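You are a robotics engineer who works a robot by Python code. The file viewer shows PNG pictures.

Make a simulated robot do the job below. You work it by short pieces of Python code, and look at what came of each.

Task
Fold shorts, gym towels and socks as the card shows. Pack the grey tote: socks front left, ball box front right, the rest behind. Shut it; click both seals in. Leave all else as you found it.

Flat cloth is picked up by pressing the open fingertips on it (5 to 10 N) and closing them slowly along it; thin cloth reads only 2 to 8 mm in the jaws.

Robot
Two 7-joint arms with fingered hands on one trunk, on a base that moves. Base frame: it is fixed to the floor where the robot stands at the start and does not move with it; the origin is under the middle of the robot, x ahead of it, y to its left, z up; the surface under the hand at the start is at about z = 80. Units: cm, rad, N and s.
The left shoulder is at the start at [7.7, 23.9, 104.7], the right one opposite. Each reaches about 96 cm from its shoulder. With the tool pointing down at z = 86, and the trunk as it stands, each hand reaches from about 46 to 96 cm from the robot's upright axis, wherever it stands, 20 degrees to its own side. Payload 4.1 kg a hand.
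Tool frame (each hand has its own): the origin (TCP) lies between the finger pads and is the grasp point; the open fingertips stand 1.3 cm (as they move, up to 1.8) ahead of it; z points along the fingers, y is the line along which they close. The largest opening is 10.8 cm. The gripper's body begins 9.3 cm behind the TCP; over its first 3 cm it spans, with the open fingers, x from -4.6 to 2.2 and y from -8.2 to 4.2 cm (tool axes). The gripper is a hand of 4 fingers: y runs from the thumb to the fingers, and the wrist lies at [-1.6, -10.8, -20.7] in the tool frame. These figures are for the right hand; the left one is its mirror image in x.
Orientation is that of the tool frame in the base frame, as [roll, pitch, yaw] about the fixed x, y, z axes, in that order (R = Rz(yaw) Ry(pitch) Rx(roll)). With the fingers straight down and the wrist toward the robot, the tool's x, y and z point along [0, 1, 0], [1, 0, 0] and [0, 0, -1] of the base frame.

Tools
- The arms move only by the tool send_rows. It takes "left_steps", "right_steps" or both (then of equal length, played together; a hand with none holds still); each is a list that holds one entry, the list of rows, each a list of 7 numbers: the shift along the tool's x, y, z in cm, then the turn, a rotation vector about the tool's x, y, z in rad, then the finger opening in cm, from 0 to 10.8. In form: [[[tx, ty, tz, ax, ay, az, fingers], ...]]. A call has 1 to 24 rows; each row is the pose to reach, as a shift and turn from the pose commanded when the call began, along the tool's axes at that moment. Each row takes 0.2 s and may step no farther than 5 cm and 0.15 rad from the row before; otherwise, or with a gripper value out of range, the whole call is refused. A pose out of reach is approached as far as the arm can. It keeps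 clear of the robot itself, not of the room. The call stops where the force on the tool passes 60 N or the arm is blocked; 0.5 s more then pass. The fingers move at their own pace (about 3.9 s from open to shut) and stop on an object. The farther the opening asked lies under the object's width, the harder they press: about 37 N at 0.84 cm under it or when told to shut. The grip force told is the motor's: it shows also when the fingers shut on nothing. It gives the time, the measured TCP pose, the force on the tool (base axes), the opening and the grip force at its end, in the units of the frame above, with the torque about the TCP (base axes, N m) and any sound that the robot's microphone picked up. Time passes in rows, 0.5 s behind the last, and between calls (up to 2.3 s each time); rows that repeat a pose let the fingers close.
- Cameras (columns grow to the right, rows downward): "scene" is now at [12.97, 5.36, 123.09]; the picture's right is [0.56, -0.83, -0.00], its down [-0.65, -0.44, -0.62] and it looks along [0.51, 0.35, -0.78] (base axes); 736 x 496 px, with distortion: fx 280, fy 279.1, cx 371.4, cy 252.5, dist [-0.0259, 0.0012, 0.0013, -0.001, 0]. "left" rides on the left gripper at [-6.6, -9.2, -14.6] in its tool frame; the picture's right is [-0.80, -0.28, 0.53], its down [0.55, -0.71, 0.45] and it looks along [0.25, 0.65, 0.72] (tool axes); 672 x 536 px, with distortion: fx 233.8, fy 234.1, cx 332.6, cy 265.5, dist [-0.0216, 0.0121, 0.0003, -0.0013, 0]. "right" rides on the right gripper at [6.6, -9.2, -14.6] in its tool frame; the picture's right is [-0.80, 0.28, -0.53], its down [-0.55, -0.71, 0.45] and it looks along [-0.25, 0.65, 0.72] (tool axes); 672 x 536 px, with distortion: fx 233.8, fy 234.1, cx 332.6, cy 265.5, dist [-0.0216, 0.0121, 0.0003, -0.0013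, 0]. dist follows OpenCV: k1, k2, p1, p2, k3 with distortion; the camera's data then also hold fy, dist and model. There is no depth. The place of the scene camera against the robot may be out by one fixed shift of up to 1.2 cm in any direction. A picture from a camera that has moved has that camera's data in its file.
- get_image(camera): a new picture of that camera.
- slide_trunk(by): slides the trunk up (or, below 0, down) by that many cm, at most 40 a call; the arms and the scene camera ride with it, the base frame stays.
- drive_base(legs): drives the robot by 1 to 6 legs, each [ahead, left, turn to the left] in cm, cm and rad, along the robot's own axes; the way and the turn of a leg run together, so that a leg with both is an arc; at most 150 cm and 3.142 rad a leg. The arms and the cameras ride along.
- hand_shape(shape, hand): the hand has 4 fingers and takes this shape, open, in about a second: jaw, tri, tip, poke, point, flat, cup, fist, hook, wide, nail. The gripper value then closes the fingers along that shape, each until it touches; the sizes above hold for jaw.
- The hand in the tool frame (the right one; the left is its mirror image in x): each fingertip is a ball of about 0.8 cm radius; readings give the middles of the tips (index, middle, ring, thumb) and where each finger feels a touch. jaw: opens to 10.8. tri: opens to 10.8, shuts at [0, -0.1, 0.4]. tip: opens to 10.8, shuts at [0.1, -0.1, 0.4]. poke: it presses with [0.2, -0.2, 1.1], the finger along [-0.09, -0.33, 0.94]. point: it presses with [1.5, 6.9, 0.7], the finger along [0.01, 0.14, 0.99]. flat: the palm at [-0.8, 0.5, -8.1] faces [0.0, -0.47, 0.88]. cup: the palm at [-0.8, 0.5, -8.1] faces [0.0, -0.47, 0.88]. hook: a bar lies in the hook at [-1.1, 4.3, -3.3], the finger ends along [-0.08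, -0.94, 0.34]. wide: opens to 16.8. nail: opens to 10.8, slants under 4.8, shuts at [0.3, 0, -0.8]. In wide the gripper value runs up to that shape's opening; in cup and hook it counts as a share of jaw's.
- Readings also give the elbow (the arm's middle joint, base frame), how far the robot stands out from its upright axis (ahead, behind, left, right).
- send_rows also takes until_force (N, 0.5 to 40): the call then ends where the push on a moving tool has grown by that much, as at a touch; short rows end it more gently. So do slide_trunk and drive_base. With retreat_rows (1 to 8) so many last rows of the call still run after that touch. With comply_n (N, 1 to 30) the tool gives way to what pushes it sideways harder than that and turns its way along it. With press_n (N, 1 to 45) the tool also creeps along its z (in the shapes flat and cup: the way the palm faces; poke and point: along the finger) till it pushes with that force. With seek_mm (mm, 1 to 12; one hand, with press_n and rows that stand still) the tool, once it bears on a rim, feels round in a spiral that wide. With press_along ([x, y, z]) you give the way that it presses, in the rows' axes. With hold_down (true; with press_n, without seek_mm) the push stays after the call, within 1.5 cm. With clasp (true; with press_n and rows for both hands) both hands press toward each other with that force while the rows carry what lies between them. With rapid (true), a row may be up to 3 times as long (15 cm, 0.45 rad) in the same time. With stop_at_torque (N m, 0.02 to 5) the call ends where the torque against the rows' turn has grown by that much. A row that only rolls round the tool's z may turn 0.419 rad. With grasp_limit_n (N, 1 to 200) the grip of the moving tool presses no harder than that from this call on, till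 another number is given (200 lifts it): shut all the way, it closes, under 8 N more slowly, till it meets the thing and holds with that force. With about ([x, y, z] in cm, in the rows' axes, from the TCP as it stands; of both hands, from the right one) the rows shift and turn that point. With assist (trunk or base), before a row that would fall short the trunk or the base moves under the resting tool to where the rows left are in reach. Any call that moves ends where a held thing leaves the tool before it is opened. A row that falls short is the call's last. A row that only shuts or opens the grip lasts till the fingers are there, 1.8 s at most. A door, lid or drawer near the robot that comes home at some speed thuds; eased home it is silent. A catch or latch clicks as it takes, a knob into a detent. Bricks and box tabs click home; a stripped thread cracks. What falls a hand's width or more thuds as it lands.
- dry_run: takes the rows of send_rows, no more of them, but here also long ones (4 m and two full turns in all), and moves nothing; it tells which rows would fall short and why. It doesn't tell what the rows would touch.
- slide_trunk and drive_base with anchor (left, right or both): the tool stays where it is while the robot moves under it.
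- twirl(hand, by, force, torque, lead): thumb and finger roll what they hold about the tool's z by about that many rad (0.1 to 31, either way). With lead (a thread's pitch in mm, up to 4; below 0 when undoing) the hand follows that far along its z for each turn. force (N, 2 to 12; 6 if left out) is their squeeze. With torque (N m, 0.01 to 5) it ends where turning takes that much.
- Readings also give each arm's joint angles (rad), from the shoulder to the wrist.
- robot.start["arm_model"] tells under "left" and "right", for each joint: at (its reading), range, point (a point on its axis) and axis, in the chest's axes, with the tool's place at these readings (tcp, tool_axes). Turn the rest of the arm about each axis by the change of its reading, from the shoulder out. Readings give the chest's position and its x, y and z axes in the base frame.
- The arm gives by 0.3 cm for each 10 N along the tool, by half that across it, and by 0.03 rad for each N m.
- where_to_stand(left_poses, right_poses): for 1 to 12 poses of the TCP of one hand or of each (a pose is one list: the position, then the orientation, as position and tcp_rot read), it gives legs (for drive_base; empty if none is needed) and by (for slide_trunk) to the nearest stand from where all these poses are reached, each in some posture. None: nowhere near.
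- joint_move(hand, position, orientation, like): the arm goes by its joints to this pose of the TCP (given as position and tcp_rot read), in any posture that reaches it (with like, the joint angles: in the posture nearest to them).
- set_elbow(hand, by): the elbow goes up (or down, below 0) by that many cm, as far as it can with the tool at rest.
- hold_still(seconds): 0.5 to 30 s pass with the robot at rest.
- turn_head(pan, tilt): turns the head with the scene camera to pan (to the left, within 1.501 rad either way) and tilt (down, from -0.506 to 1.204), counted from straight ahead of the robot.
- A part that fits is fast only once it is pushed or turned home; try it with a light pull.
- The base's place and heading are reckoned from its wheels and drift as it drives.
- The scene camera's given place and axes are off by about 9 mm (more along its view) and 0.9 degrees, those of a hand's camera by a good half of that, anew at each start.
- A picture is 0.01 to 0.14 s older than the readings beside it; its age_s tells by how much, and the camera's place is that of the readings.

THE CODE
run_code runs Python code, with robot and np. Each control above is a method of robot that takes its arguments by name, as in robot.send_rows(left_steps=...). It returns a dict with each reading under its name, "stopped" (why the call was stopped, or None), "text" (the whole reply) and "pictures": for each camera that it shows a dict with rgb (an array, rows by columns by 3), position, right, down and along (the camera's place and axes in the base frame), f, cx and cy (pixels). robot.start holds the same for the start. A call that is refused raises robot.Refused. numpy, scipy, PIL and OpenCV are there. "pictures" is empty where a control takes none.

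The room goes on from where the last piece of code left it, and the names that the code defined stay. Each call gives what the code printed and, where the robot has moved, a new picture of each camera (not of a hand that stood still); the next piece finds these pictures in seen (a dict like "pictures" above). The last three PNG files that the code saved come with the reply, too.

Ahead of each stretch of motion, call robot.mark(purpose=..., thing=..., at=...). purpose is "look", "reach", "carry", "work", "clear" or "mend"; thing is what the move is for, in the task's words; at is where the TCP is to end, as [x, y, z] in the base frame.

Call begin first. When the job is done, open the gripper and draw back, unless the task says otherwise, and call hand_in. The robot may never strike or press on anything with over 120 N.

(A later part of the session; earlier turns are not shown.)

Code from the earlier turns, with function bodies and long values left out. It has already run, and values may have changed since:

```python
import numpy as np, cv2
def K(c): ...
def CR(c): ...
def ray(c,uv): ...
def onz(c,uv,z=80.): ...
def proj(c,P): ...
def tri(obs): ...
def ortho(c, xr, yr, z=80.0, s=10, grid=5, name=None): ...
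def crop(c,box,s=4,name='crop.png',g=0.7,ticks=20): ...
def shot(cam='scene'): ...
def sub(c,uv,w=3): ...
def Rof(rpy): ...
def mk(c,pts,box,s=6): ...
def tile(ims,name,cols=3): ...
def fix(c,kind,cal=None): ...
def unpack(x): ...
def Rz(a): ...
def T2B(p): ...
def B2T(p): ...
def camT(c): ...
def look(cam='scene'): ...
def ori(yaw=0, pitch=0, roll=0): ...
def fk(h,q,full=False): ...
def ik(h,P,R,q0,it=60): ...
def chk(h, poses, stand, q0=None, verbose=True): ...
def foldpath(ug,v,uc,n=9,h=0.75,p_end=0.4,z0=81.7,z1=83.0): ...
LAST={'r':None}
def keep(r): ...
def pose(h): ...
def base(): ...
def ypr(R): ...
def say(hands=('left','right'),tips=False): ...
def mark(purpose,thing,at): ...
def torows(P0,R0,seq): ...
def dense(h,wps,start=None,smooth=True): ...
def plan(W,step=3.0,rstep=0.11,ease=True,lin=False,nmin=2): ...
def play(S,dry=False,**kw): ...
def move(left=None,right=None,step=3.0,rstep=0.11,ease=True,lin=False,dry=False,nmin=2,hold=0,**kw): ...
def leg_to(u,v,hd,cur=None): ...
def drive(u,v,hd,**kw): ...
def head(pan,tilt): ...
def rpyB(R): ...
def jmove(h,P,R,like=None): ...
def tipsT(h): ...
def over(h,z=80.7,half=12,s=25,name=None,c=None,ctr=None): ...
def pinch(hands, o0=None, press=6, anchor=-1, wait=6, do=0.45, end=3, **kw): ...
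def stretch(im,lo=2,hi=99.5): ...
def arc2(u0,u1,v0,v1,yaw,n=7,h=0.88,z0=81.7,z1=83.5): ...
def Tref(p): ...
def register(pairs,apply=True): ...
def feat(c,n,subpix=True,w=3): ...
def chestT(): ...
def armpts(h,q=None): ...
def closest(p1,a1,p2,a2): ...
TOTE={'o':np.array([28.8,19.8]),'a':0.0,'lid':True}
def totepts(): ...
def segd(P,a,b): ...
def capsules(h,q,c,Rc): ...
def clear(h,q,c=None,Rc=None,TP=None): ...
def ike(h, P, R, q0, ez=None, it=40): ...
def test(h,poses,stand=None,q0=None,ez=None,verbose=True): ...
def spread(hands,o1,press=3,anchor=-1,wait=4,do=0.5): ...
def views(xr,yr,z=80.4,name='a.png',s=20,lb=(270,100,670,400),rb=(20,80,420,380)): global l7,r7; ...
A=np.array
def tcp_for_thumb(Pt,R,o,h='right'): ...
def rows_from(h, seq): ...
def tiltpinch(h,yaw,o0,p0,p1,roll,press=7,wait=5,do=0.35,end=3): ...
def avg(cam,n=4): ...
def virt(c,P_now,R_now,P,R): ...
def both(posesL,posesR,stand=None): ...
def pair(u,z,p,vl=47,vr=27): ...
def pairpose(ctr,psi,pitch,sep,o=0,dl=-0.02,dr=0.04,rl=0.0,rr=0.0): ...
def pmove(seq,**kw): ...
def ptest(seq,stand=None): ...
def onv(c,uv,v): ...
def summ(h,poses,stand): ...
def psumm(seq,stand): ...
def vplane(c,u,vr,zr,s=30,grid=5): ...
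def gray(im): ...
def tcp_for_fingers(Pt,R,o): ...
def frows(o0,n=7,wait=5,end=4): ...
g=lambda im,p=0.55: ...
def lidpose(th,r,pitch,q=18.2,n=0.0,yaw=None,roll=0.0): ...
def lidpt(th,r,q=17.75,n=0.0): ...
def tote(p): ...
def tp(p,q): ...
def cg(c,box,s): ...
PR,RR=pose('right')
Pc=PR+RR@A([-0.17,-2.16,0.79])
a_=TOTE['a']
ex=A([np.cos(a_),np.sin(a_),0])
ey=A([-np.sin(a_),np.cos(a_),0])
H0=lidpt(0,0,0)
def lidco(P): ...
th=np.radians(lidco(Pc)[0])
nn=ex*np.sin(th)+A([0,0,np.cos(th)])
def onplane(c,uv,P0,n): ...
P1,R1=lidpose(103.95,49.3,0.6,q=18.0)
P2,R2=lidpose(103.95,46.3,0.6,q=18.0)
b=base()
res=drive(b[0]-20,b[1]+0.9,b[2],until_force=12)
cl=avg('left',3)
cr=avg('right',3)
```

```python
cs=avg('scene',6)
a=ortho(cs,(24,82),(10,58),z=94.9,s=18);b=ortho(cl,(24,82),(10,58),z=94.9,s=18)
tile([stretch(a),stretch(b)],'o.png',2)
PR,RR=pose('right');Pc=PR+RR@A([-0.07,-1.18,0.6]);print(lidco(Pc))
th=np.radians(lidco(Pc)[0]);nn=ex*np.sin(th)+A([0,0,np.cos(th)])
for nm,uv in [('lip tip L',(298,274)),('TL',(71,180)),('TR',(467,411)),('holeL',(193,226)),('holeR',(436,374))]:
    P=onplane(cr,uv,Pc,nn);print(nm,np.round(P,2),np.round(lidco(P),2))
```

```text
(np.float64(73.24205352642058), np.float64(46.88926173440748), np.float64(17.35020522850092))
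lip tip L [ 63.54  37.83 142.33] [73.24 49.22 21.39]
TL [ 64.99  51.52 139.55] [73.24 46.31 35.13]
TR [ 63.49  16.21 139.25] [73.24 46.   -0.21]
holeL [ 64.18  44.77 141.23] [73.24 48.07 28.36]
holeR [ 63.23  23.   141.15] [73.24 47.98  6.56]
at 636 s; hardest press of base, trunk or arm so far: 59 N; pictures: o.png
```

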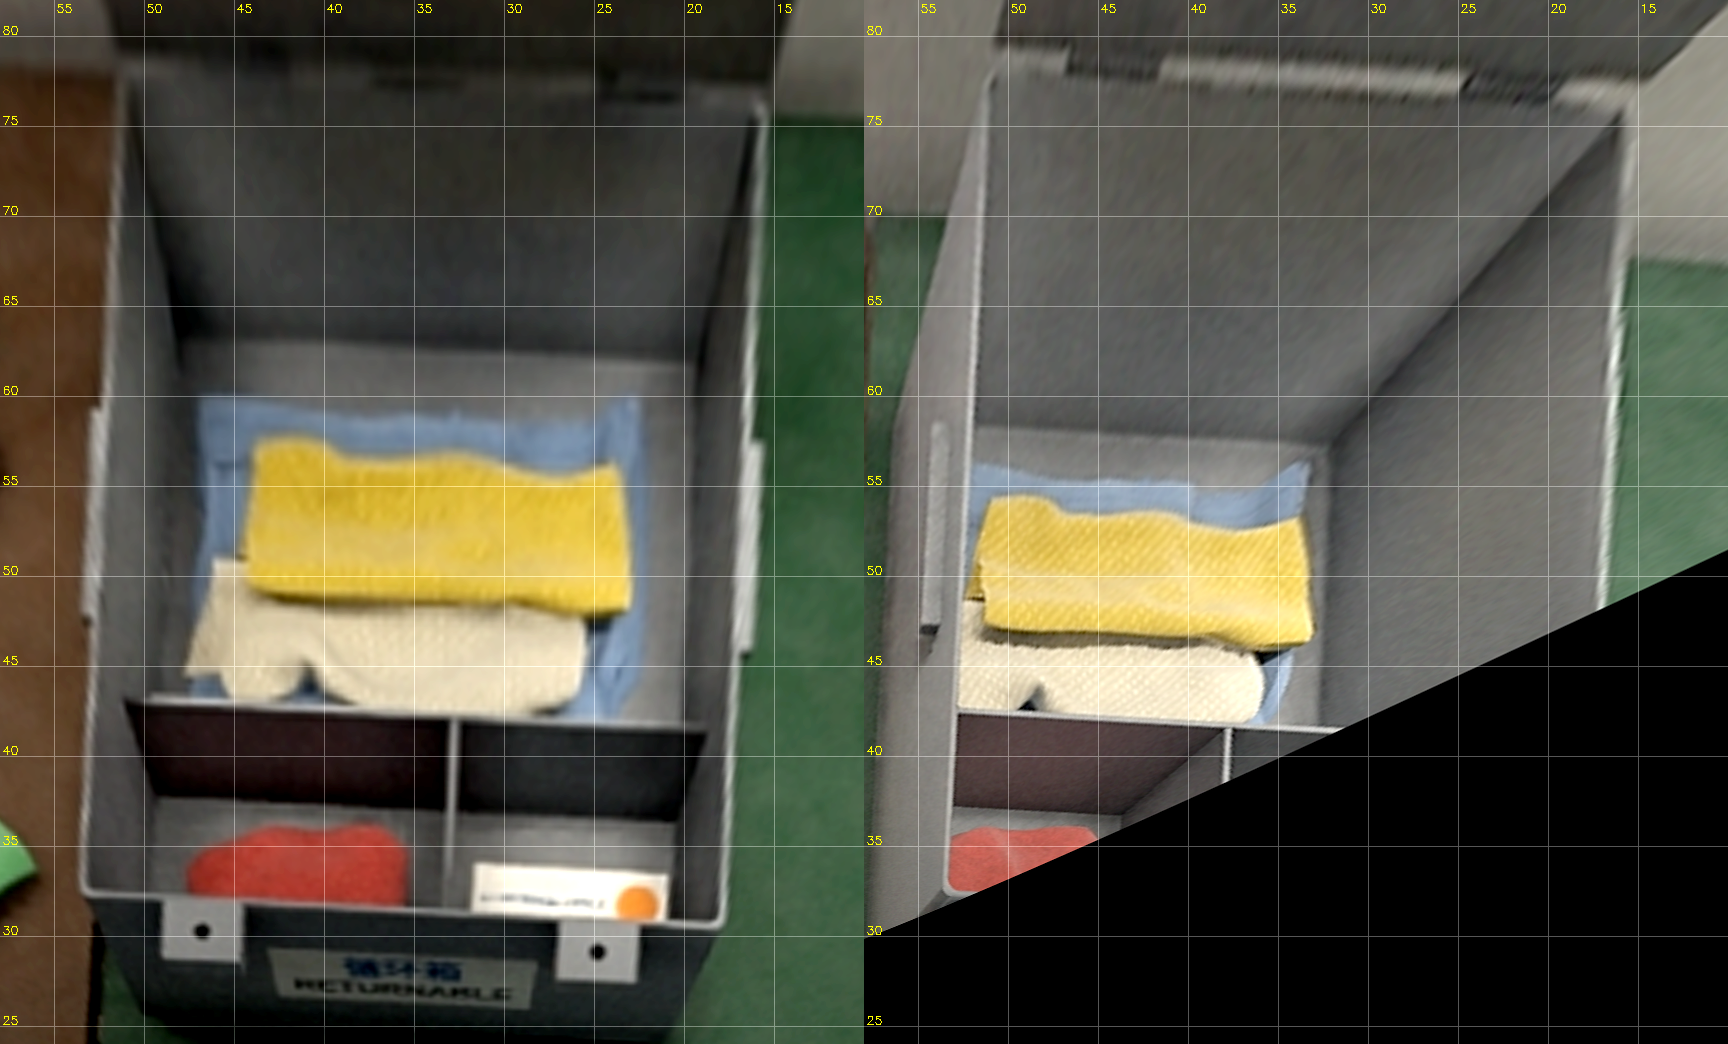

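```python
TOTE['o']=A([30.45,17.8]);TOTE['a']=-0.052;HP=46.3
a_=TOTE['a'];ex=A([np.cos(a_),np.sin(a_),0]);ey=A([-np.sin(a_),np.cos(a_),0]);H0=lidpt(0,0,0)
def thumbpose(th,rt,pitch,o=2.2,q=17.7):
    R=ori(TOTE['a'],pitch,0);return (tcp_for_thumb(lidpt(th,rt,q,-1.0),R,o,'right'),R,o)
ths=[66,58,50,42,34,26,18,9]
seq=[thumbpose(t,np.interp(t,[0,20,73],[47.65,47.4,47.0]),np.interp(t,[0,15,35,55,73],[1.2,1.1,0.92,0.75,0.6])) for t in ths]
TOTE['lid']=False
test('right',[x[:2] for x in seq]+[thumbpose(0,47.65,1.2)[:2],(thumbpose(-1,47.65,1.2)[0]-ex*5,ori(TOTE['a'],1.2,0))])
print(move(right=seq,step=2.4,dry=True))
```

```text
right [ 58.92  34.34 139.18] err 0.0 margin 0.68 j5 elbow [ 21.   7. 136.] clear palm 33.9 fore 36.6
right [ 53.07  34.65 136.11] err 0.0 margin 0.56 j5 elbow [ 20.   5. 132.] clear elbow 31.6 fore 33.1
right [ 47.7   34.93 132.26] err 0.0 margin 0.47 j5 elbow [ 18.   4. 128.] clear elbow 28.7 fore 29.4
right [ 42.91  35.18 127.7 ] err 0.0 margin 0.42 j5 elbow [ 16.   3. 124.] clear fore 25.9 fore 25.9
right [ 38.8   35.39 122.52] err 0.0 margin 0.39 j5 elbow [ 13.   2. 120.] clear fore 22.3 fore 22.3
right [ 35.45  35.56 116.82] err 0.0 margin 0.39 j5 elbow [ 10.   2. 117.] clear fore 18.8 fore 18.8
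right [ 32.91  35.7  110.72] err 0.0 margin 0.38 j5 elbow [  7.   2. 114.] clear palm 15.8 fore 16.0
right [ 31.1   35.79 103.5 ] err 0.0 margin 0.37 j5 elbow [  5.   4. 112.] clear palm 9.9 fore 11.8
right [30.45 35.82 96.08] err 0.0 margin 0.36 j5 elbow [  2.   7. 110.] clear fore 3.8 fore 3.8
right [25.48 36.08 95.25] err 0.0 margin 0.29 j5 elbow [  0.   7. 108.] clear fore 2.8 fore 2.8
every row is in reach
right fingertips at the last pose, as now bent (base frame): [[27.1, 41.3, 105.0], [27.2, 39.4, 105.0], [27.0, 37.6, 105.2], [25.4, 40.1, 101.5]]
None
at 636 s; hardest press of base, trunk or arm so far: 59 N; pictures: scene
```

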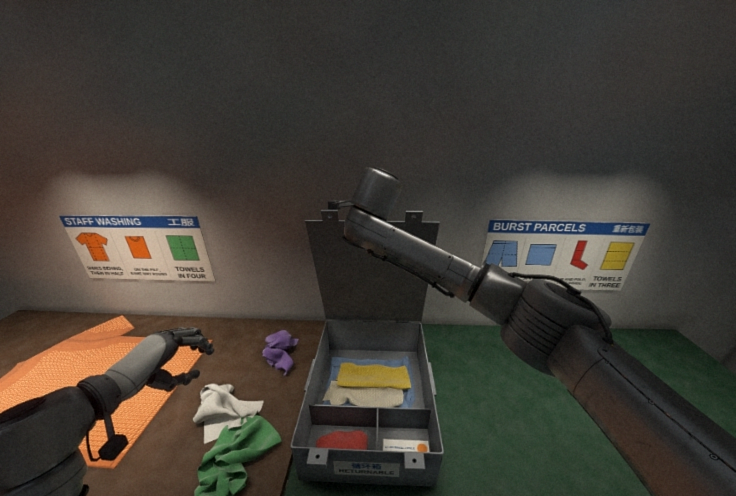

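```python
mark('work','grey tote lid',seq[-1][0])
res=move(right=seq,step=2.4)
say(('right',),tips=True)
res2=head(0.0,0.95)
cl=avg('left',3);cr=avg('right',3)
```

```text
t 641.7 stopped None base [-24.62  35.31  -0.02 142.25]
  right [ 31.18  35.68 103.4 ] ypr [-0.05  1.14 -0.01] open 2.08 grip 0.0 F [-2.8  3.7 -0.8] q [ 0.6   0.33 -1.58  1.49 -1.16 -1.63  1.97] elb [  5.   3. 112.]
    tips [[0.89, 1.89, 0.55], [-0.96, 1.86, 0.4], [-2.87, 1.91, -0.05], [-0.16, -1.87, 0.24]]
  >> right_touch: [-, -, -, [-0.07, -1.2, 0.02]]
  >> right joints allow a turn about the tool's z of: [1.396, -3.142]
  >> hardest press of base, trunk or arm so far: 59 N
  >> stops so far: 2
at 643 s; hardest press of base, trunk or arm so far: 59 N; pictures: scene, right
```

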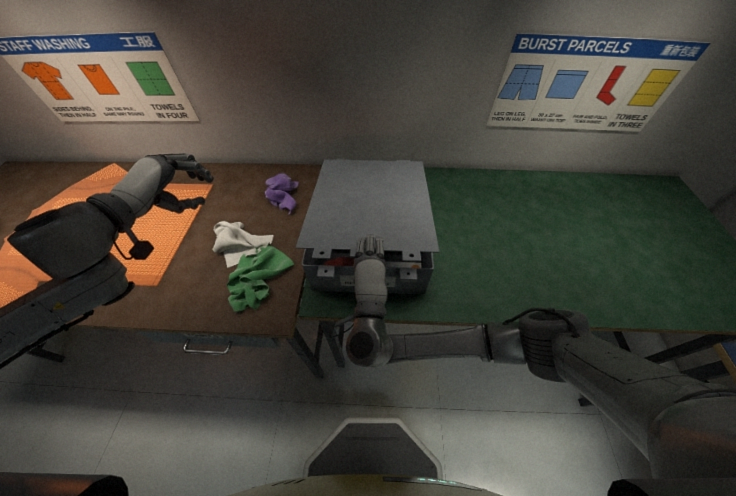

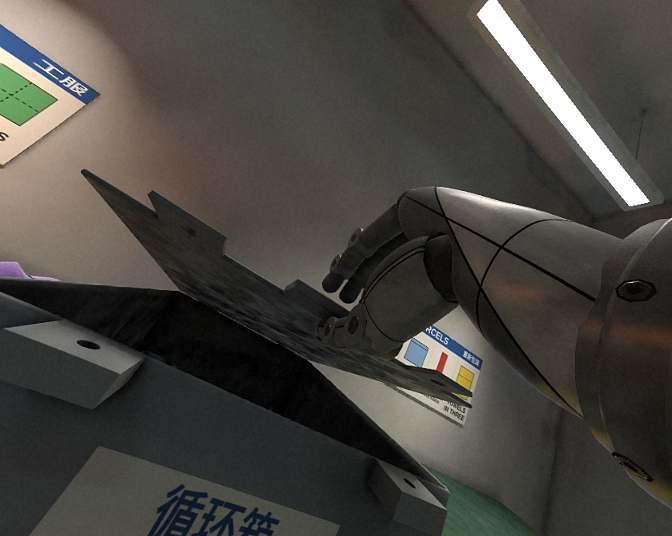

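```python
cr=avg('right',6);cs=avg('scene',8);CR9=cr;CS9=cs
tile([cg(cr,(0,290,180,430),6),cg(cr,(350,440,470,536),6),cg(cs,(295,235,445,305),7)],'h.png',2) if False else None
tile([cg(cr,(0,290,180,430),6),cg(cr,(350,440,470,536),6)],'h.png',2)
tile([cg(cs,(295,235,445,305),11)],'o.png',1)
```

```text
at 643 s; hardest press of base, trunk or arm so far: 59 N; pictures: crop.png, o.png
```

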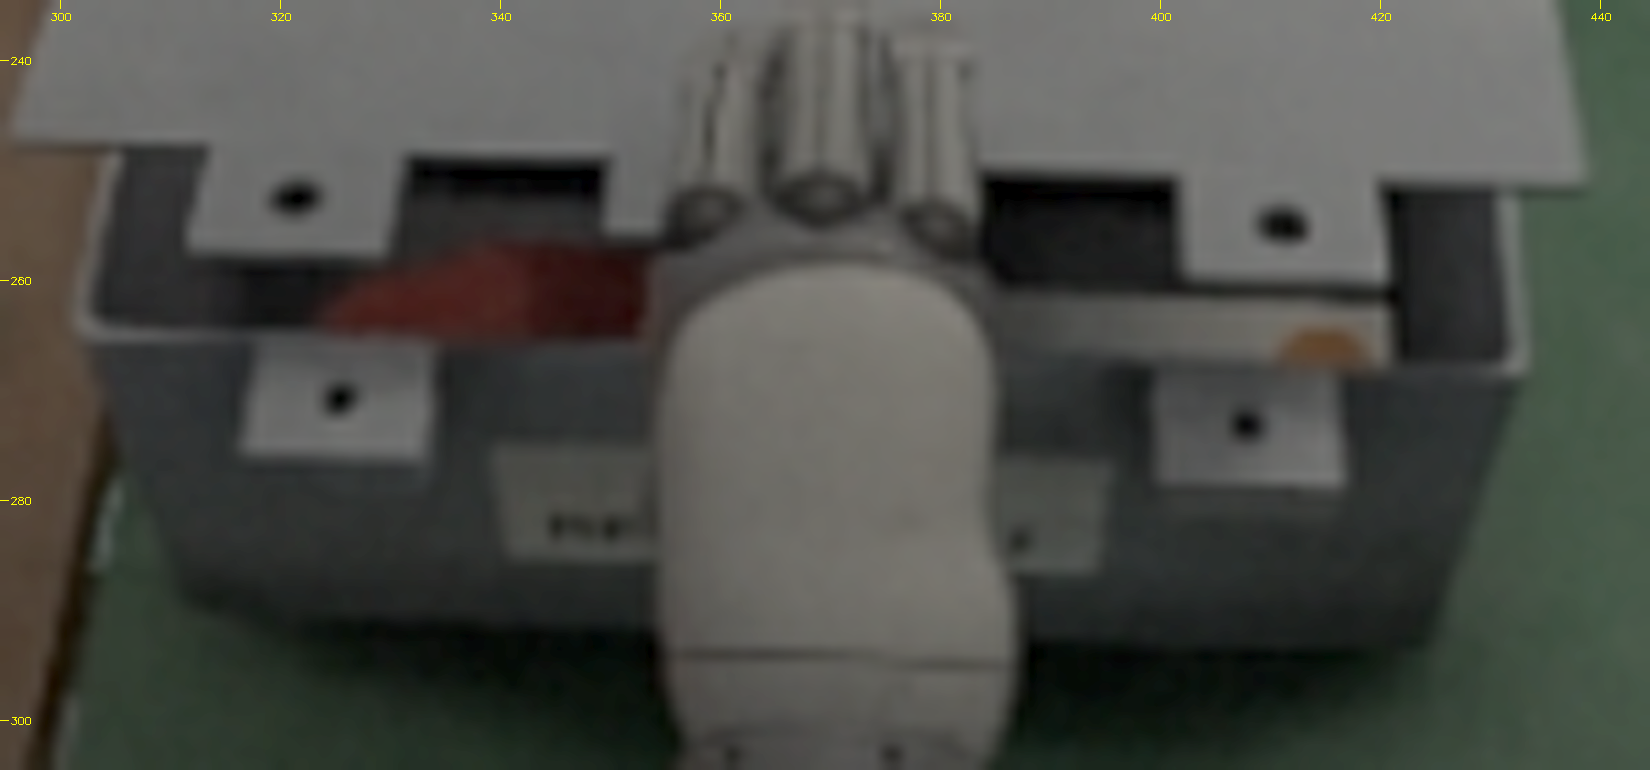

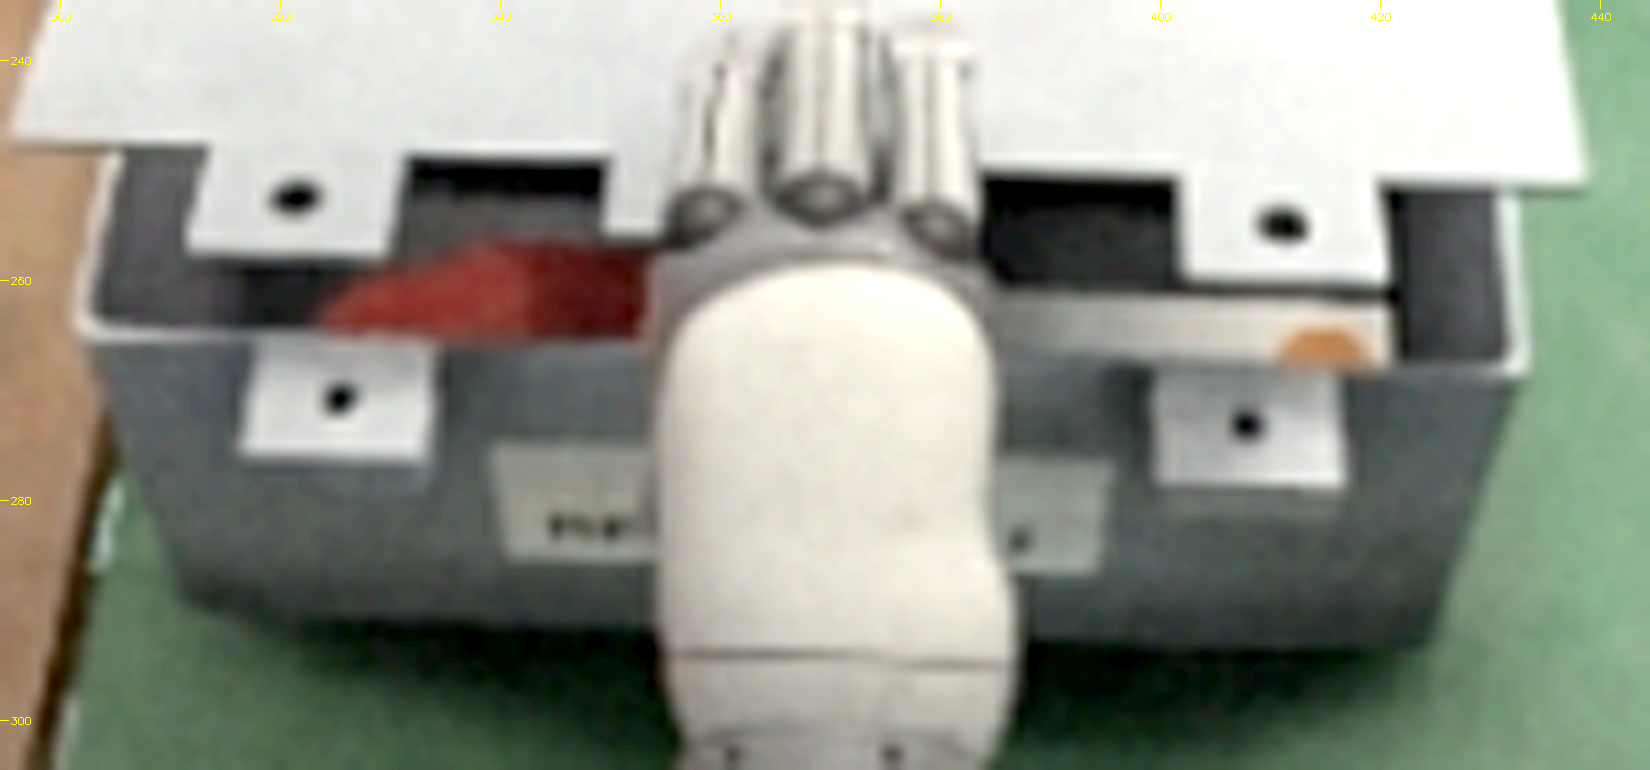

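```python
def blob(c,uv,rad=8,dark=True):
    x0,y0=int(round(uv[0])),int(round(uv[1]));im=c['rgb'][y0-rad:y0+rad+1,x0-rad:x0+rad+1].astype(float).mean(2)
    bg=np.median(np.r_[im[0],im[-1],im[:,0],im[:,-1]]);w=np.clip(bg-im-0.25*(bg-im.min()),0,None)
    Y,X=np.mgrid[-rad:rad+1,-rad:rad+1];return (x0+(w*X).sum()/w.sum(),y0+(w*Y).sum()/w.sum())
sL,sR=blob(cs,(325.4,270.7),3),blob(cs,(407.8,273),3);print(sL,sR)
print('L',tri([(cs,sL),(cr,(88.5,344.5))]),'R',tri([(cs,sR),(cr,(409.5,483))]))
print('scene on z',onz(cs,sL,94.9),onz(cs,sR,94.9))
print('model',tote([-1.6,28.9,94.9]),tote([-1.6,6.9,94.9]))
print('thumb end',lidpt(0,47.65,17.7,-1.0),'wall',tote([0,17.7,94.9]))
tile([cg(cr,(0,290,180,430),5),cg(cr,(350,440,470,536),6)],'h.png',2)
```

```text
(np.float64(325.4656212303981), np.float64(270.65552300534205)) (np.float64(407.8075396825397), np.float64(273.00992063492066))
L (array([30.24, 46.74, 95.09]), [0.03332249425902411, 0.033322494259024706]) R (array([29.02, 24.87, 95.13]), [0.06208454786016666, 0.062084547860167934])
scene on z [[30.35 46.81 94.9 ]] [[29.22 24.87 94.9 ]]
model [30.35 46.74 94.9 ] [29.21 24.77 94.9 ]
thumb end [30.02 35.55 94.2 ] wall [31.37 35.48 94.9 ]
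at 643 s; hardest press of base, trunk or arm so far: 59 N; pictures: crop.png, h.png
```

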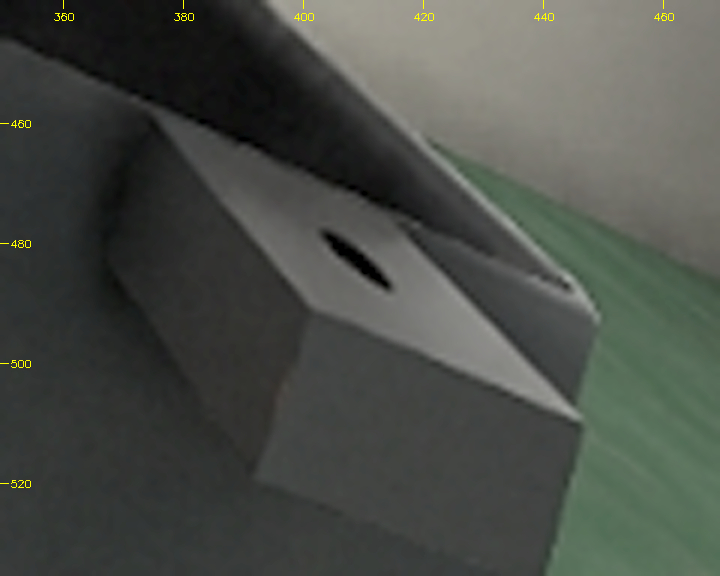

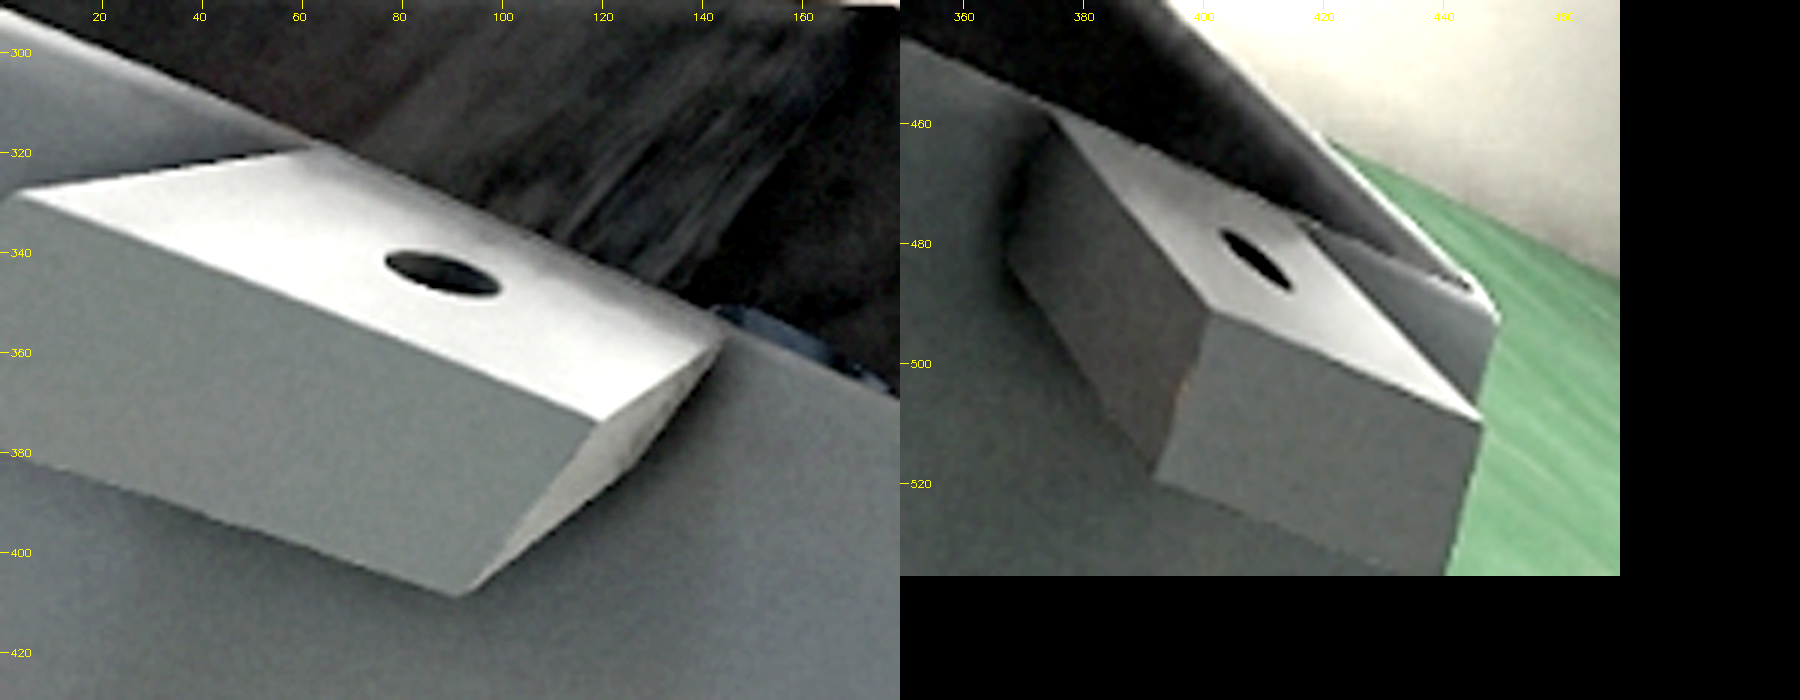

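```python
seq=[thumbpose(4,47.8,1.17),thumbpose(-0.8,47.9,1.2)]
mark('work','grey tote lid',seq[-1][0])
res=move(right=seq,step=0.6,until_force=8)
say(('right',),tips=True)
print([l for l in res['text'].split('\n') if 'sound' in l or 'heard' in l or 'click' in l or 'thud' in l])
```

```text
STOPPED stopped in row 16 (right hand): the force on the tool changed by as much as was asked; the commanded pose now lies on the row's line, as far along as the tool got
t 647.2 stopped stopped in row 16 (right hand): the force on the tool changed by as much as was asked; the commanded pose now lies on the row's line, as far along as the tool got base [-24.62  35.3   -0.02 142.19]
  right [30.11 35.85 96.2 ] ypr [-0.03  1.2  -0.02] open 2.16 grip 0.0 F [-1.8  1.   8.1] q [ 0.55  0.24 -1.66  1.19 -1.23 -1.66  2.19] elb [  2.   6. 110.]
    tips [[0.91, 2.1, 0.51], [-0.88, 2.0, 0.56], [-2.87, 1.91, -0.05], [-0.06, -1.92, 0.36]]
  >> right_touch: [[0.96, 1.41, 0.68], [-0.96, 1.48, 0.75], [-2.86, 1.29, 0.17], -]
  >> right joints allow a turn about the tool's z of: [1.222, -3.316]
  >> hardest press of base, trunk or arm so far: 59 N
  >> stops so far: 2
  >> stopped in row 16 (right hand): the force on the tool changed by as much as was asked; the commanded pose now lies on the row's line, as far along as the tool got
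[]
at 647 s; hardest press of base, trunk or arm so far: 59 N; pictures: scene, right
```

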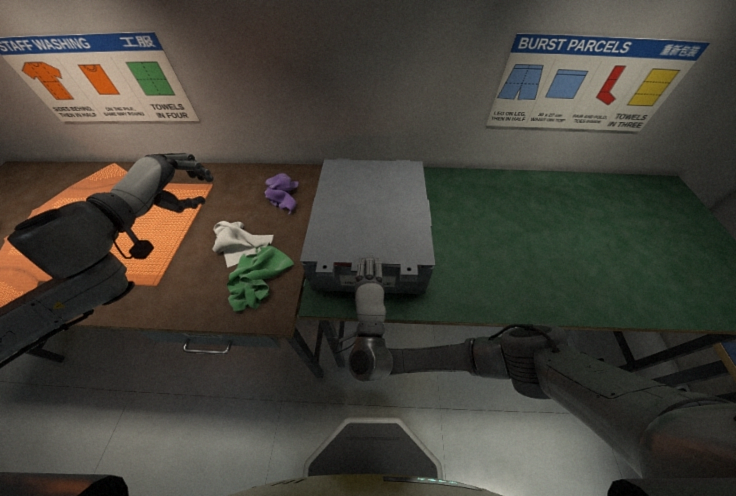

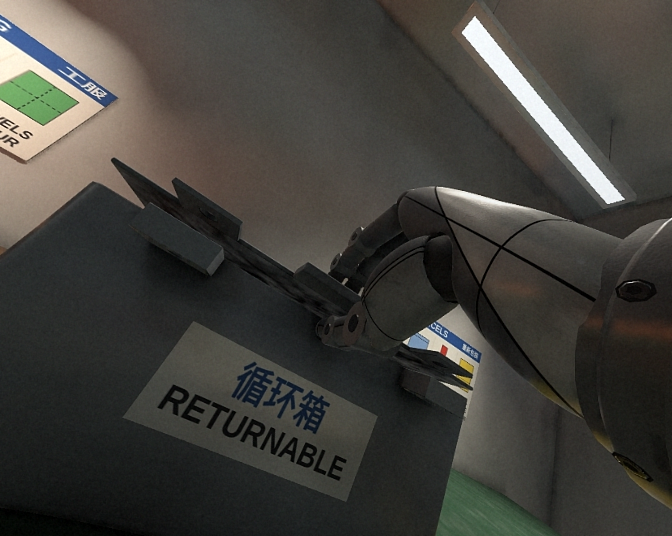

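```python
PR,RR=pose('right')
R_=ori(TOTE['a'],1.2,0)
mark('work','grey tote lid',PR+[0,0,-2.0])
res=move(right=[(A([PR[0]+0.05,PR[1],94.3]),R_,2.2)],step=0.25,ease=False,until_force=22)
say(('right',),tips=True)
print(res['text'][:600])
```

```text
t 649.3 stopped None base [-24.62  35.3   -0.02 142.2 ]
  right [30.04 35.8  94.45] ypr [-0.05  1.2   0.01] open 2.34 grip 0.1 F [-4.3  1.7 13.6] q [ 0.53  0.21 -1.66  1.11 -1.24 -1.65  2.24] elb [  2.   7. 109.]
    tips [[0.96, 2.27, 0.46], [-1.02, 2.29, 0.44], [-2.78, 2.07, 0.09], [-0.06, -1.92, 0.36]]
  >> right_touch: [[1.04, 1.79, 0.74], [-0.95, 1.84, 0.61], [-2.82, 1.54, 0.27], -]
  >> right joints allow a turn about the tool's z of: [1.047, -3.316]
  >> heard: click
  >> hardest press of base, trunk or arm so far: 59 N
  >> stops so far: 2
time_s: 649.3
left_position: [23.68, 73.04, 120.97]
left_tcp_rot: [2.44, 0.004, 1.416]
left_ft_force: [1.6, -3.6, -1.4]
left_wrist_torque: [0.17, -0.33, 0.26]
left_opening: 2.86
left_gripper_force: 0.1
left_shape: jaw
left_fingertips: [[-0.95, 2.19, 0.33], [1.03, 2.24, 0.4], [2.77, 2.31, 0.02], [0.12, -2.42, 0.34]]
left_joint angles: [-0.044, 1.213, -0.335, 2.21, -0.124, -0.429, 1.246]
left_elbow: [-28.5, 91.1, 127.8]
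right_position: [24.84, 40.02, 94.45]
right_tcp_rot: [1.941, -0.002, 1.679]
right_ft_force: [-4.5, 1.0, 13.6]
right_wrist_torque: [-0.2, -0.06, -0.37]
right_opening: 2.34
right_g
at 649 s; hardest press of base, trunk or arm so far: 59 N; pictures: scene, right
```

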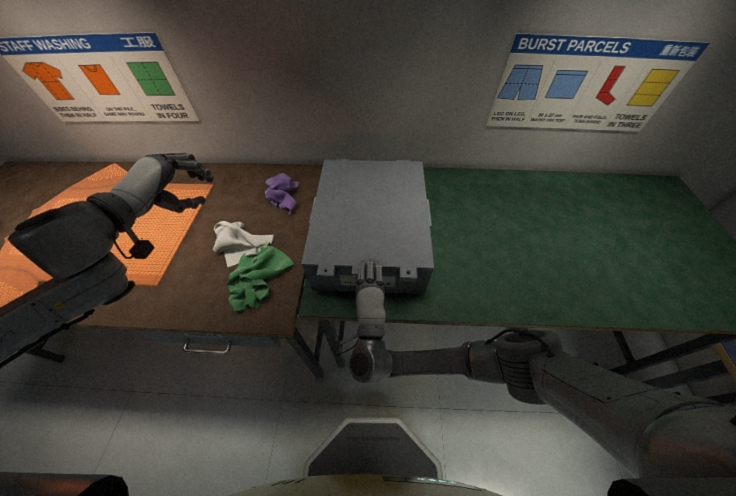

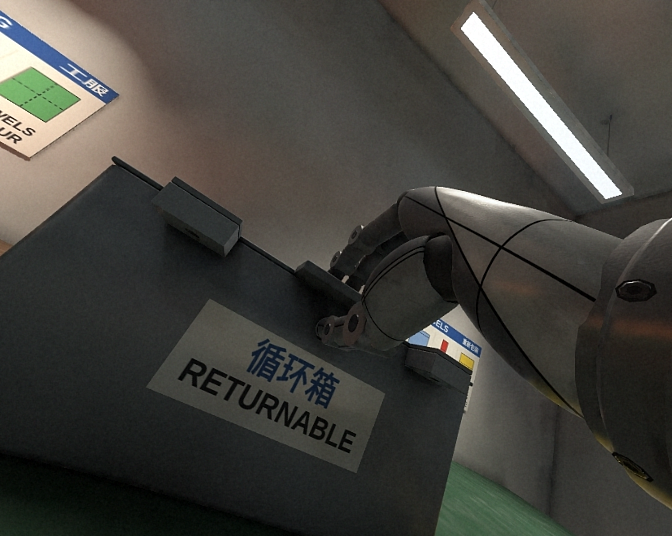

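```python
TOTE['lid']=False
q0=[0.8,0.5,-1.1,1.2,0.2,-0.8,0.5]
for cz in (128,120,112):
  for yaw,pit,rol in [(1.5,0.0,0),(1.5,0.3,0),(1.2,0.6,0)]:
    print(cz,yaw,pit);test('right',[(A([70,5,100]),ori(1.0,0.5,0)),(A([79.5,18.5,86]),ori(yaw,pit,rol)),(A([79.7,24,86]),ori(yaw,pit,rol))],stand=(1,28,0,cz),q0=q0)
print(robot.start['arm_model']['right']['point'])
```

```text
128 1.5 0.0
right [ 70.   5. 100.] err 0.0 margin 0.79 j3 elbow [ 30. -26. 119.] clear palm 14.2 fore 27.8
right [79.5 18.5 86. ] err 2.1 margin 0.38 j3 elbow [ 46.   5. 117.] clear palm -0.7 fore 10.3
right [79.7 24.  86. ] err 2.9 margin 0.45 j3 elbow [ 46.   7. 116.] clear palm -1.6 fore 10.4
128 1.5 0.3
right [ 70.   5. 100.] err 0.0 margin 0.79 j3 elbow [ 30. -26. 119.] clear palm 14.2 fore 27.8
right [79.5 18.5 86. ] err 26.2 margin 0.01 j3 elbow [ 47.  11. 125.] clear palm 6.0 fore 8.4
right [79.7 24.  86. ] err 7.9 margin 0.01 j3 elbow [ 47.  11. 121.] clear palm -2.2 fore 10.1
128 1.2 0.6
right [ 70.   5. 100.] err 0.0 margin 0.79 j3 elbow [ 30. -26. 119.] clear palm 14.2 fore 27.8
right [79.5 18.5 86. ] err 0.0 margin 0.61 j3 elbow [ 42.  -4. 110.] clear palm 0.2 fore 12.0
right [79.7 24.  86. ] err 0.0 margin 0.62 j3 elbow [ 42.  -1. 110.] clear neck -1.2 fore 7.3
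120 1.5 0.0
right [ 70.   5. 100.] err 0.0 margin 0.61 j4 elbow [ 31. -27. 121.] clear palm 14.2 fore 28.0
right [79.5 18.5 86. ] err 0.0 margin 0.53 j3 elbow [ 48.   2. 115.] clear palm 1.0 fore 9.3
right [79.7 24.  86. ] err 0.1 margin 0.33 j3 elbow [ 47.   9. 114.] clear palm 0.9 fore 9.1
120 1.5 0.3
right [ 70.   5. 100.] err 0.0 margin 0.61 j4 elbow [ 31. -27. 121.] clear palm 14.2 fore 28.0
right [79.5 18.5 86. ] err 0.0 margin 0.32 j3 elbow [ 47.   3. 112.] clear palm 1.0 fore 8.2
right [79.7 24.  86. ] err 0.2 margin 0.33 j3 elbow [ 47.   6. 112.] clear palm 0.7 fore 8.6
120 1.2 0.6
right [ 70.   5. 100.] err 0.0 margin 0.61 j4 elbow [ 31. -27. 121.] clear palm 14.2 fore 28.0
right [79.5 18.5 86. ] err 0.0 margin 0.59 j4 elbow [ 42. -10. 106.] clear palm 0.2 fore 11.6
right [79.7 24.  86. ] err 0.0 margin 0.62 j4 elbow [ 43.  -8. 106.] clear neck -1.2 fore 6.9
112 1.5 0.0
right [ 70.   5. 100.] err 0.0 margin 0.69 j3 elbow [ 30. -28. 114.] clear palm 14.2 fore 27.2
right [79.5 18.5 86. ] err 0.0 margin 0.76 j3 elbow [ 47.  -2. 110.] clear palm 1.0 fore 10.4
right [79.7 24.  86. ] err 0.0 margin 0.67 j3 elbow [ 48.   3. 110.] clear palm 0.9 fore 9.8
112 1.5 0.3
right [ 70.   5. 100.] err 0.0 margin 0.69 j3 elbow [ 30. -28. 114.] clear palm 14.2 fore 27.2
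right [79.5 18.5 86. ] err 0.0 margin 0.72 j3 elbow [ 47.  -4. 107.] clear palm 1.1 fore 9.8
right [79.7 24.  86. ] err 0.0 margin 0.69 j3 elbow [ 47.  -1. 107.] clear palm 0.8 fore 8.4
112 1.2 0.6
right [ 70.   5. 100.] err 0.0 margin 0.69 j3 elbow [ 30. -28. 114.] clear palm 14.2 fore 27.2
right [79.5 18.5 86. ] err 0.0 margin 0.72 j4 elbow [ 42. -13. 101.] clear palm 0.2 fore 11.1
right [79.7 24.  86. ] err 0.0 margin 0.77 j4 elbow [ 43. -10. 101.] clear neck -1.2 fore 6.2
[[6.64, -16.74, 0.03], [8.74, -23.31, 2.59], [18.57, -27.77, 6.52], [42.37, -35.34, 16.74], [46.56, -26.02, 20.88], [44.51, -2.85, 23.25], [47.85, -2.84, 18.87]]
at 649 s; hardest press of base, trunk or arm so far: 59 N; pictures: none, as the robot has not moved
```

```python
PR,RR=pose('right');R_=ori(TOTE['a'],1.2,0)
Rs=[(A([29.8,35.85,95.5]),R_,2.6),(A([26.0,36.0,96.2]),R_,3.0),(A([25.5,32,103]),ori(0.15,0.95,0),3.5),(A([33,20,107]),ori(0.6,0.65,0),4),(A([44,9,104]),ori(1.0,0.5,0),4)]
Ls=[(A([34,68.6,121]),ori(-0.31,0.7,0),3)]*2+[(A([35,68,119]),ori(-0.35,0.68,0),3),(A([38,66,116]),ori(-0.5,0.6,0),3),(A([40,65,114]),ori(-0.6,0.55,0),3)]
test('right',[x[:2] for x in Rs]);test('left',[x[:2] for x in Ls[2:]])
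test('right',[Rs[-1][:2]],stand=(-24.6,35.3,-0.02,116),q0=q0);test('left',[Ls[-1][:2]],stand=(-24.6,35.3,-0.02,116))
move(right=Rs,step=3,dry=True)
```

```text
right [29.8  35.85 95.5 ] err 0.0 margin 0.36 j5 elbow [  2.   7. 110.] clear fore 3.3 fore 3.3
right [26.  36.  96.2] err 0.0 margin 0.30 j5 elbow [  1.   6. 109.] clear fore 3.7 fore 3.7
right [ 25.5  32.  103. ] err 0.0 margin 0.52 j5 elbow [  3.  -5. 115.] clear palm 11.7 fore 15.6
right [ 33.  20. 107.] err 0.0 margin 0.63 j3 elbow [  4. -19. 134.] clear palm 14.2 fore 21.5
right [ 44.   9. 104.] err 31.6 margin 0.01 j2 elbow [ 18.  -5. 148.] clear palm 16.4 fore 31.3
left [ 35.  68. 119.] err 0.0 margin 0.37 j3 elbow [-13.  94. 127.] clear palm 30.8 fore 35.0
left [ 38.  66. 116.] err 0.0 margin 0.51 j3 elbow [ -8.  94. 130.] clear palm 27.7 fore 32.7
left [ 40.  65. 114.] err 0.0 margin 0.61 j3 elbow [ -5.  94. 132.] clear palm 25.7 fore 31.4
right [ 44.   9. 104.] err 0.0 margin 0.62 j4 elbow [  3. -21. 119.] clear palm 15.3 fore 28.7
left [ 40.  65. 114.] err 0.0 margin 0.35 j3 elbow [ -6.  94. 127.] clear palm 25.7 fore 31.6
every row is in reach
right fingertips at the last pose, as now bent (base frame): [[43.0, 18.2, 104.1], [44.9, 17.4, 104.1], [46.3, 16.3, 104.4], [42.5, 14.3, 102.3]]
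at 649 s; hardest press of base, trunk or arm so far: 59 N; pictures: scene
```

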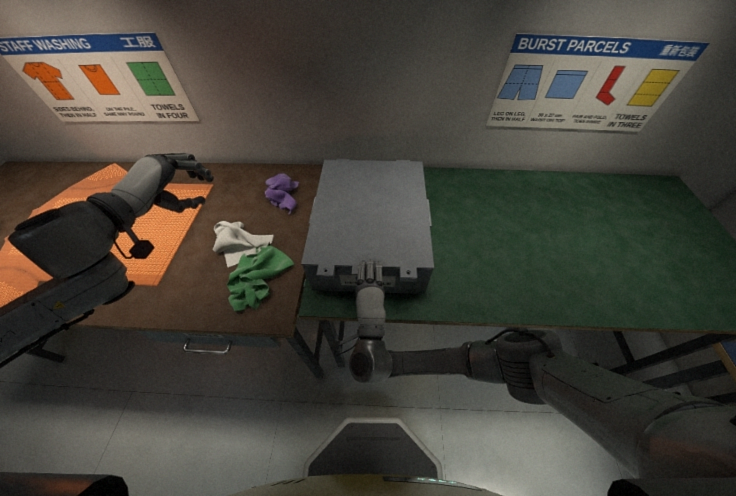

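```python
mark('clear','grey tote lid',Rs[1][0])
res=move(right=Rs[:2],step=1.5)
mark('reach','seals',Rs[-1][0])
res=move(right=Rs[2:],left=Ls[2:],step=3)
say()
res=keep(robot.slide_trunk(by=-25,anchor='both'))
say()
```

```text
t 655.7 stopped None base [-24.62  35.31  -0.02 142.19]
  left [ 39.98  64.88 114.06] ypr [-0.6   0.55 -0.  ] open 2.86 grip 0.0 F [ 0.8 -3.  -0.6] q [ 0.39  1.3  -0.83  1.93  0.12 -0.12  1.1 ] elb [ -5.  94. 132.]
  right [ 44.09   9.   103.85] ypr [1.  0.5 0. ] open 3.93 grip 0.1 F [-0.4  1.3  0.9] q [ 0.53  0.8  -0.61  1.13 -0.94  0.81  1.65] elb [  2. -14. 120.]
  >> left joints allow a turn about the tool's z of: [5.236, -2.094]
  >> right joints allow a turn about the tool's z of: [0.524, -6.283]
  >> hardest press of base, trunk or arm so far: 59 N
  >> stops so far: 2
t 659.8 stopped None base [-24.62  35.31  -0.02 117.34]
  left [ 40.03  64.95 114.09] ypr [-0.6   0.55 -0.  ] open 2.86 grip 0.0 F [-0.7 -3.2 -0.3] q [ 1.47  1.73 -1.55  2.18  0.91 -0.17  0.88] elb [ -6.  94. 130.]
  right [ 44.17   8.98 103.95] ypr [1.  0.5 0. ] open 3.93 grip 0.0 F [0.3 1.4 1. ] q [ 0.8   1.11 -0.62  1.41 -0.98  0.86  2.16] elb [  4. -19. 109.]
  >> hardest press of base, trunk or arm so far: 59 N
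  >> stops so far: 2
at 660 s; hardest press of base, trunk or arm so far: 59 N; pictures: scene, right, left
```

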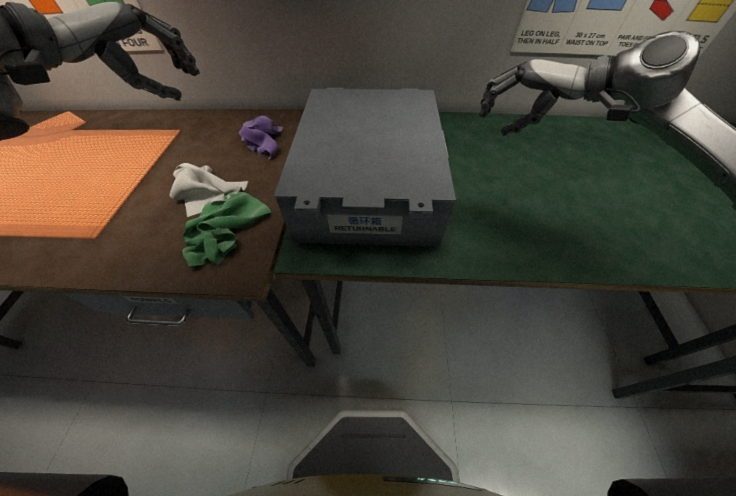

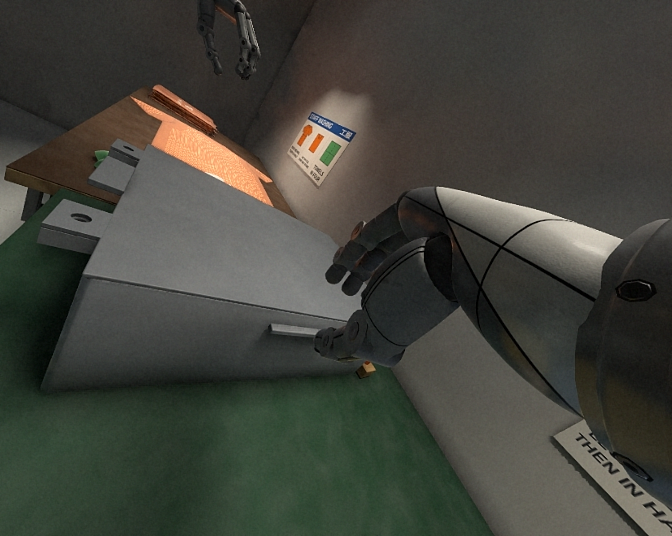

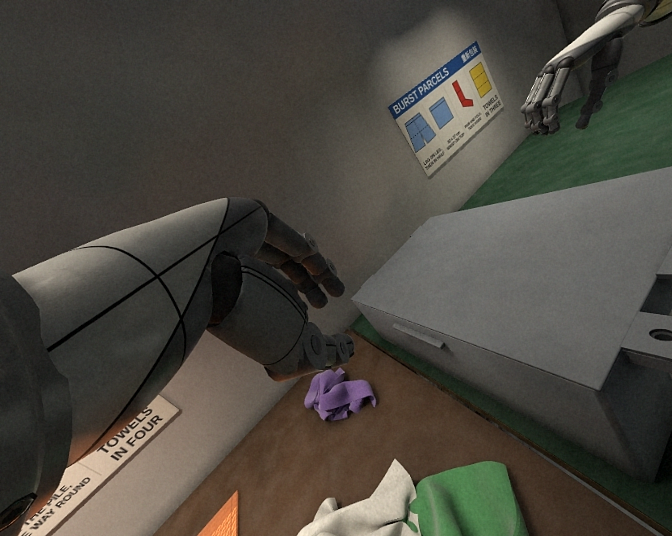

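```python
cs=avg('scene',4)
print('leg feet',onz(cs,[(337,353),(311,364)],0.0))
print('leg tops',onz(cs,[(312,283),(265,302)],74))
for z in (20,30): print('base outline z',z,onz(cs,[(343,411),(405,411),(293,460),(455,460)],z)-A([base()[0],base()[1],0]))
print([l for l in LAST['r']['text'].split('\n') if 'stands' in l or 'trunk' in l])
qn=LAST['r']['right_joint angles']
for stand in [(-2,22,0,117),(1,24,0,117)]:
    test('right',[(A([70,-2,104]),ori(1.0,0.5,0)),(A([77,8,100]),ori(1.3,0.4,0)),(A([79.5,18.5,92]),ori(1.5,0.2,0)),(A([79.5,18.5,86]),ori(1.5,0.2,0)),(A([79.7,24,86]),ori(1.5,0.2,0))],stand=stand)
```

```text
leg feet [[28.25 51.02  0.  ]
 [23.45 62.68  0.  ]]
leg tops [[24.34 48.87 74.  ]
 [19.44 59.35 74.  ]]
base outline z 20 [[ 26.79   9.94  20.  ]
 [ 26.44 -12.19  20.  ]
 [ 12.59  25.82  20.  ]
 [ 11.79 -27.52  20.  ]]
base outline z 30 [[ 25.78   8.99  30.  ]
 [ 25.46 -11.19  30.  ]
 [ 12.84  23.47  30.  ]
 [ 12.1  -25.18  30.  ]]
['trunk travel left (down, up): [-67.9, 26.1]', 'stands out: [75.0, 29.0, 68.0, 62.0]', 'hardest press of base, trunk or arm so far: 59 N']
right [ 70.  -2. 104.] err 0.0 margin 0.83 j6 elbow [ 31. -30. 109.] clear palm 19.3 fore 23.4
right [ 77.   8. 100.] err 0.0 margin 0.65 j3 elbow [ 41. -16. 110.] clear palm 11.1 fore 13.5
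right [79.5 18.5 92. ] err 17.0 margin 0.01 j2 elbow [ 45.  -2. 119.] clear palm 7.7 fore 12.0
right [79.5 18.5 86. ] err 18.9 margin 0.01 j2 elbow [ 44.   1. 110.] clear palm 2.6 fore 8.8
right [79.7 24.  86. ] err 35.7 margin 0.01 j2 elbow [ 44.   5. 110.] clear fore 4.1 fore 4.1
right [ 70.  -2. 104.] err 0.0 margin 0.83 j6 elbow [ 31. -31. 109.] clear palm 19.3 fore 23.6
right [ 77.   8. 100.] err 0.0 margin 0.85 j5 elbow [ 42. -18. 109.] clear palm 11.1 fore 13.1
right [79.5 18.5 92. ] err 0.0 margin 0.25 j3 elbow [ 47.  -2. 111.] clear palm 2.9 fore 7.9
right [79.5 18.5 86. ] err 0.3 margin 0.02 j3 elbow [ 47.   2. 108.] clear palm 0.8 fore 9.4
right [79.7 24.  86. ] err 4.3 margin 0.01 j2 elbow [ 47.   3. 111.] clear palm 1.0 fore 6.5
at 660 s; hardest press of base, trunk or arm so far: 59 N; pictures: none, as the robot has not moved
```

```python
mark('reach','seals',[71,3,104])
res=drive(2,27,0.0)
say()
```

```text
t 661.9 stopped None base [  1.97  26.82  -0.01 117.35]
  left [ 66.66  57.29 113.97] ypr [-0.58  0.55 -0.  ] open 2.86 grip 0.0 F [ 0.1 -2.8 -1.1] q [ 1.47  1.74 -1.55  2.18  0.9  -0.17  0.88] elb [ 20.  86. 130.]
  right [ 71.6    1.41 103.79] ypr [1.02 0.5  0.01] open 3.93 grip 0.1 F [ 0.3 -0.  -0.4] q [ 0.8   1.11 -0.62  1.42 -0.98  0.86  2.17] elb [ 32. -28. 109.]
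  >> hardest press of base, trunk or arm so far: 59 N
  >> stops so far: 2
at 662 s; hardest press of base, trunk or arm so far: 59 N; pictures: scene, right, left
```

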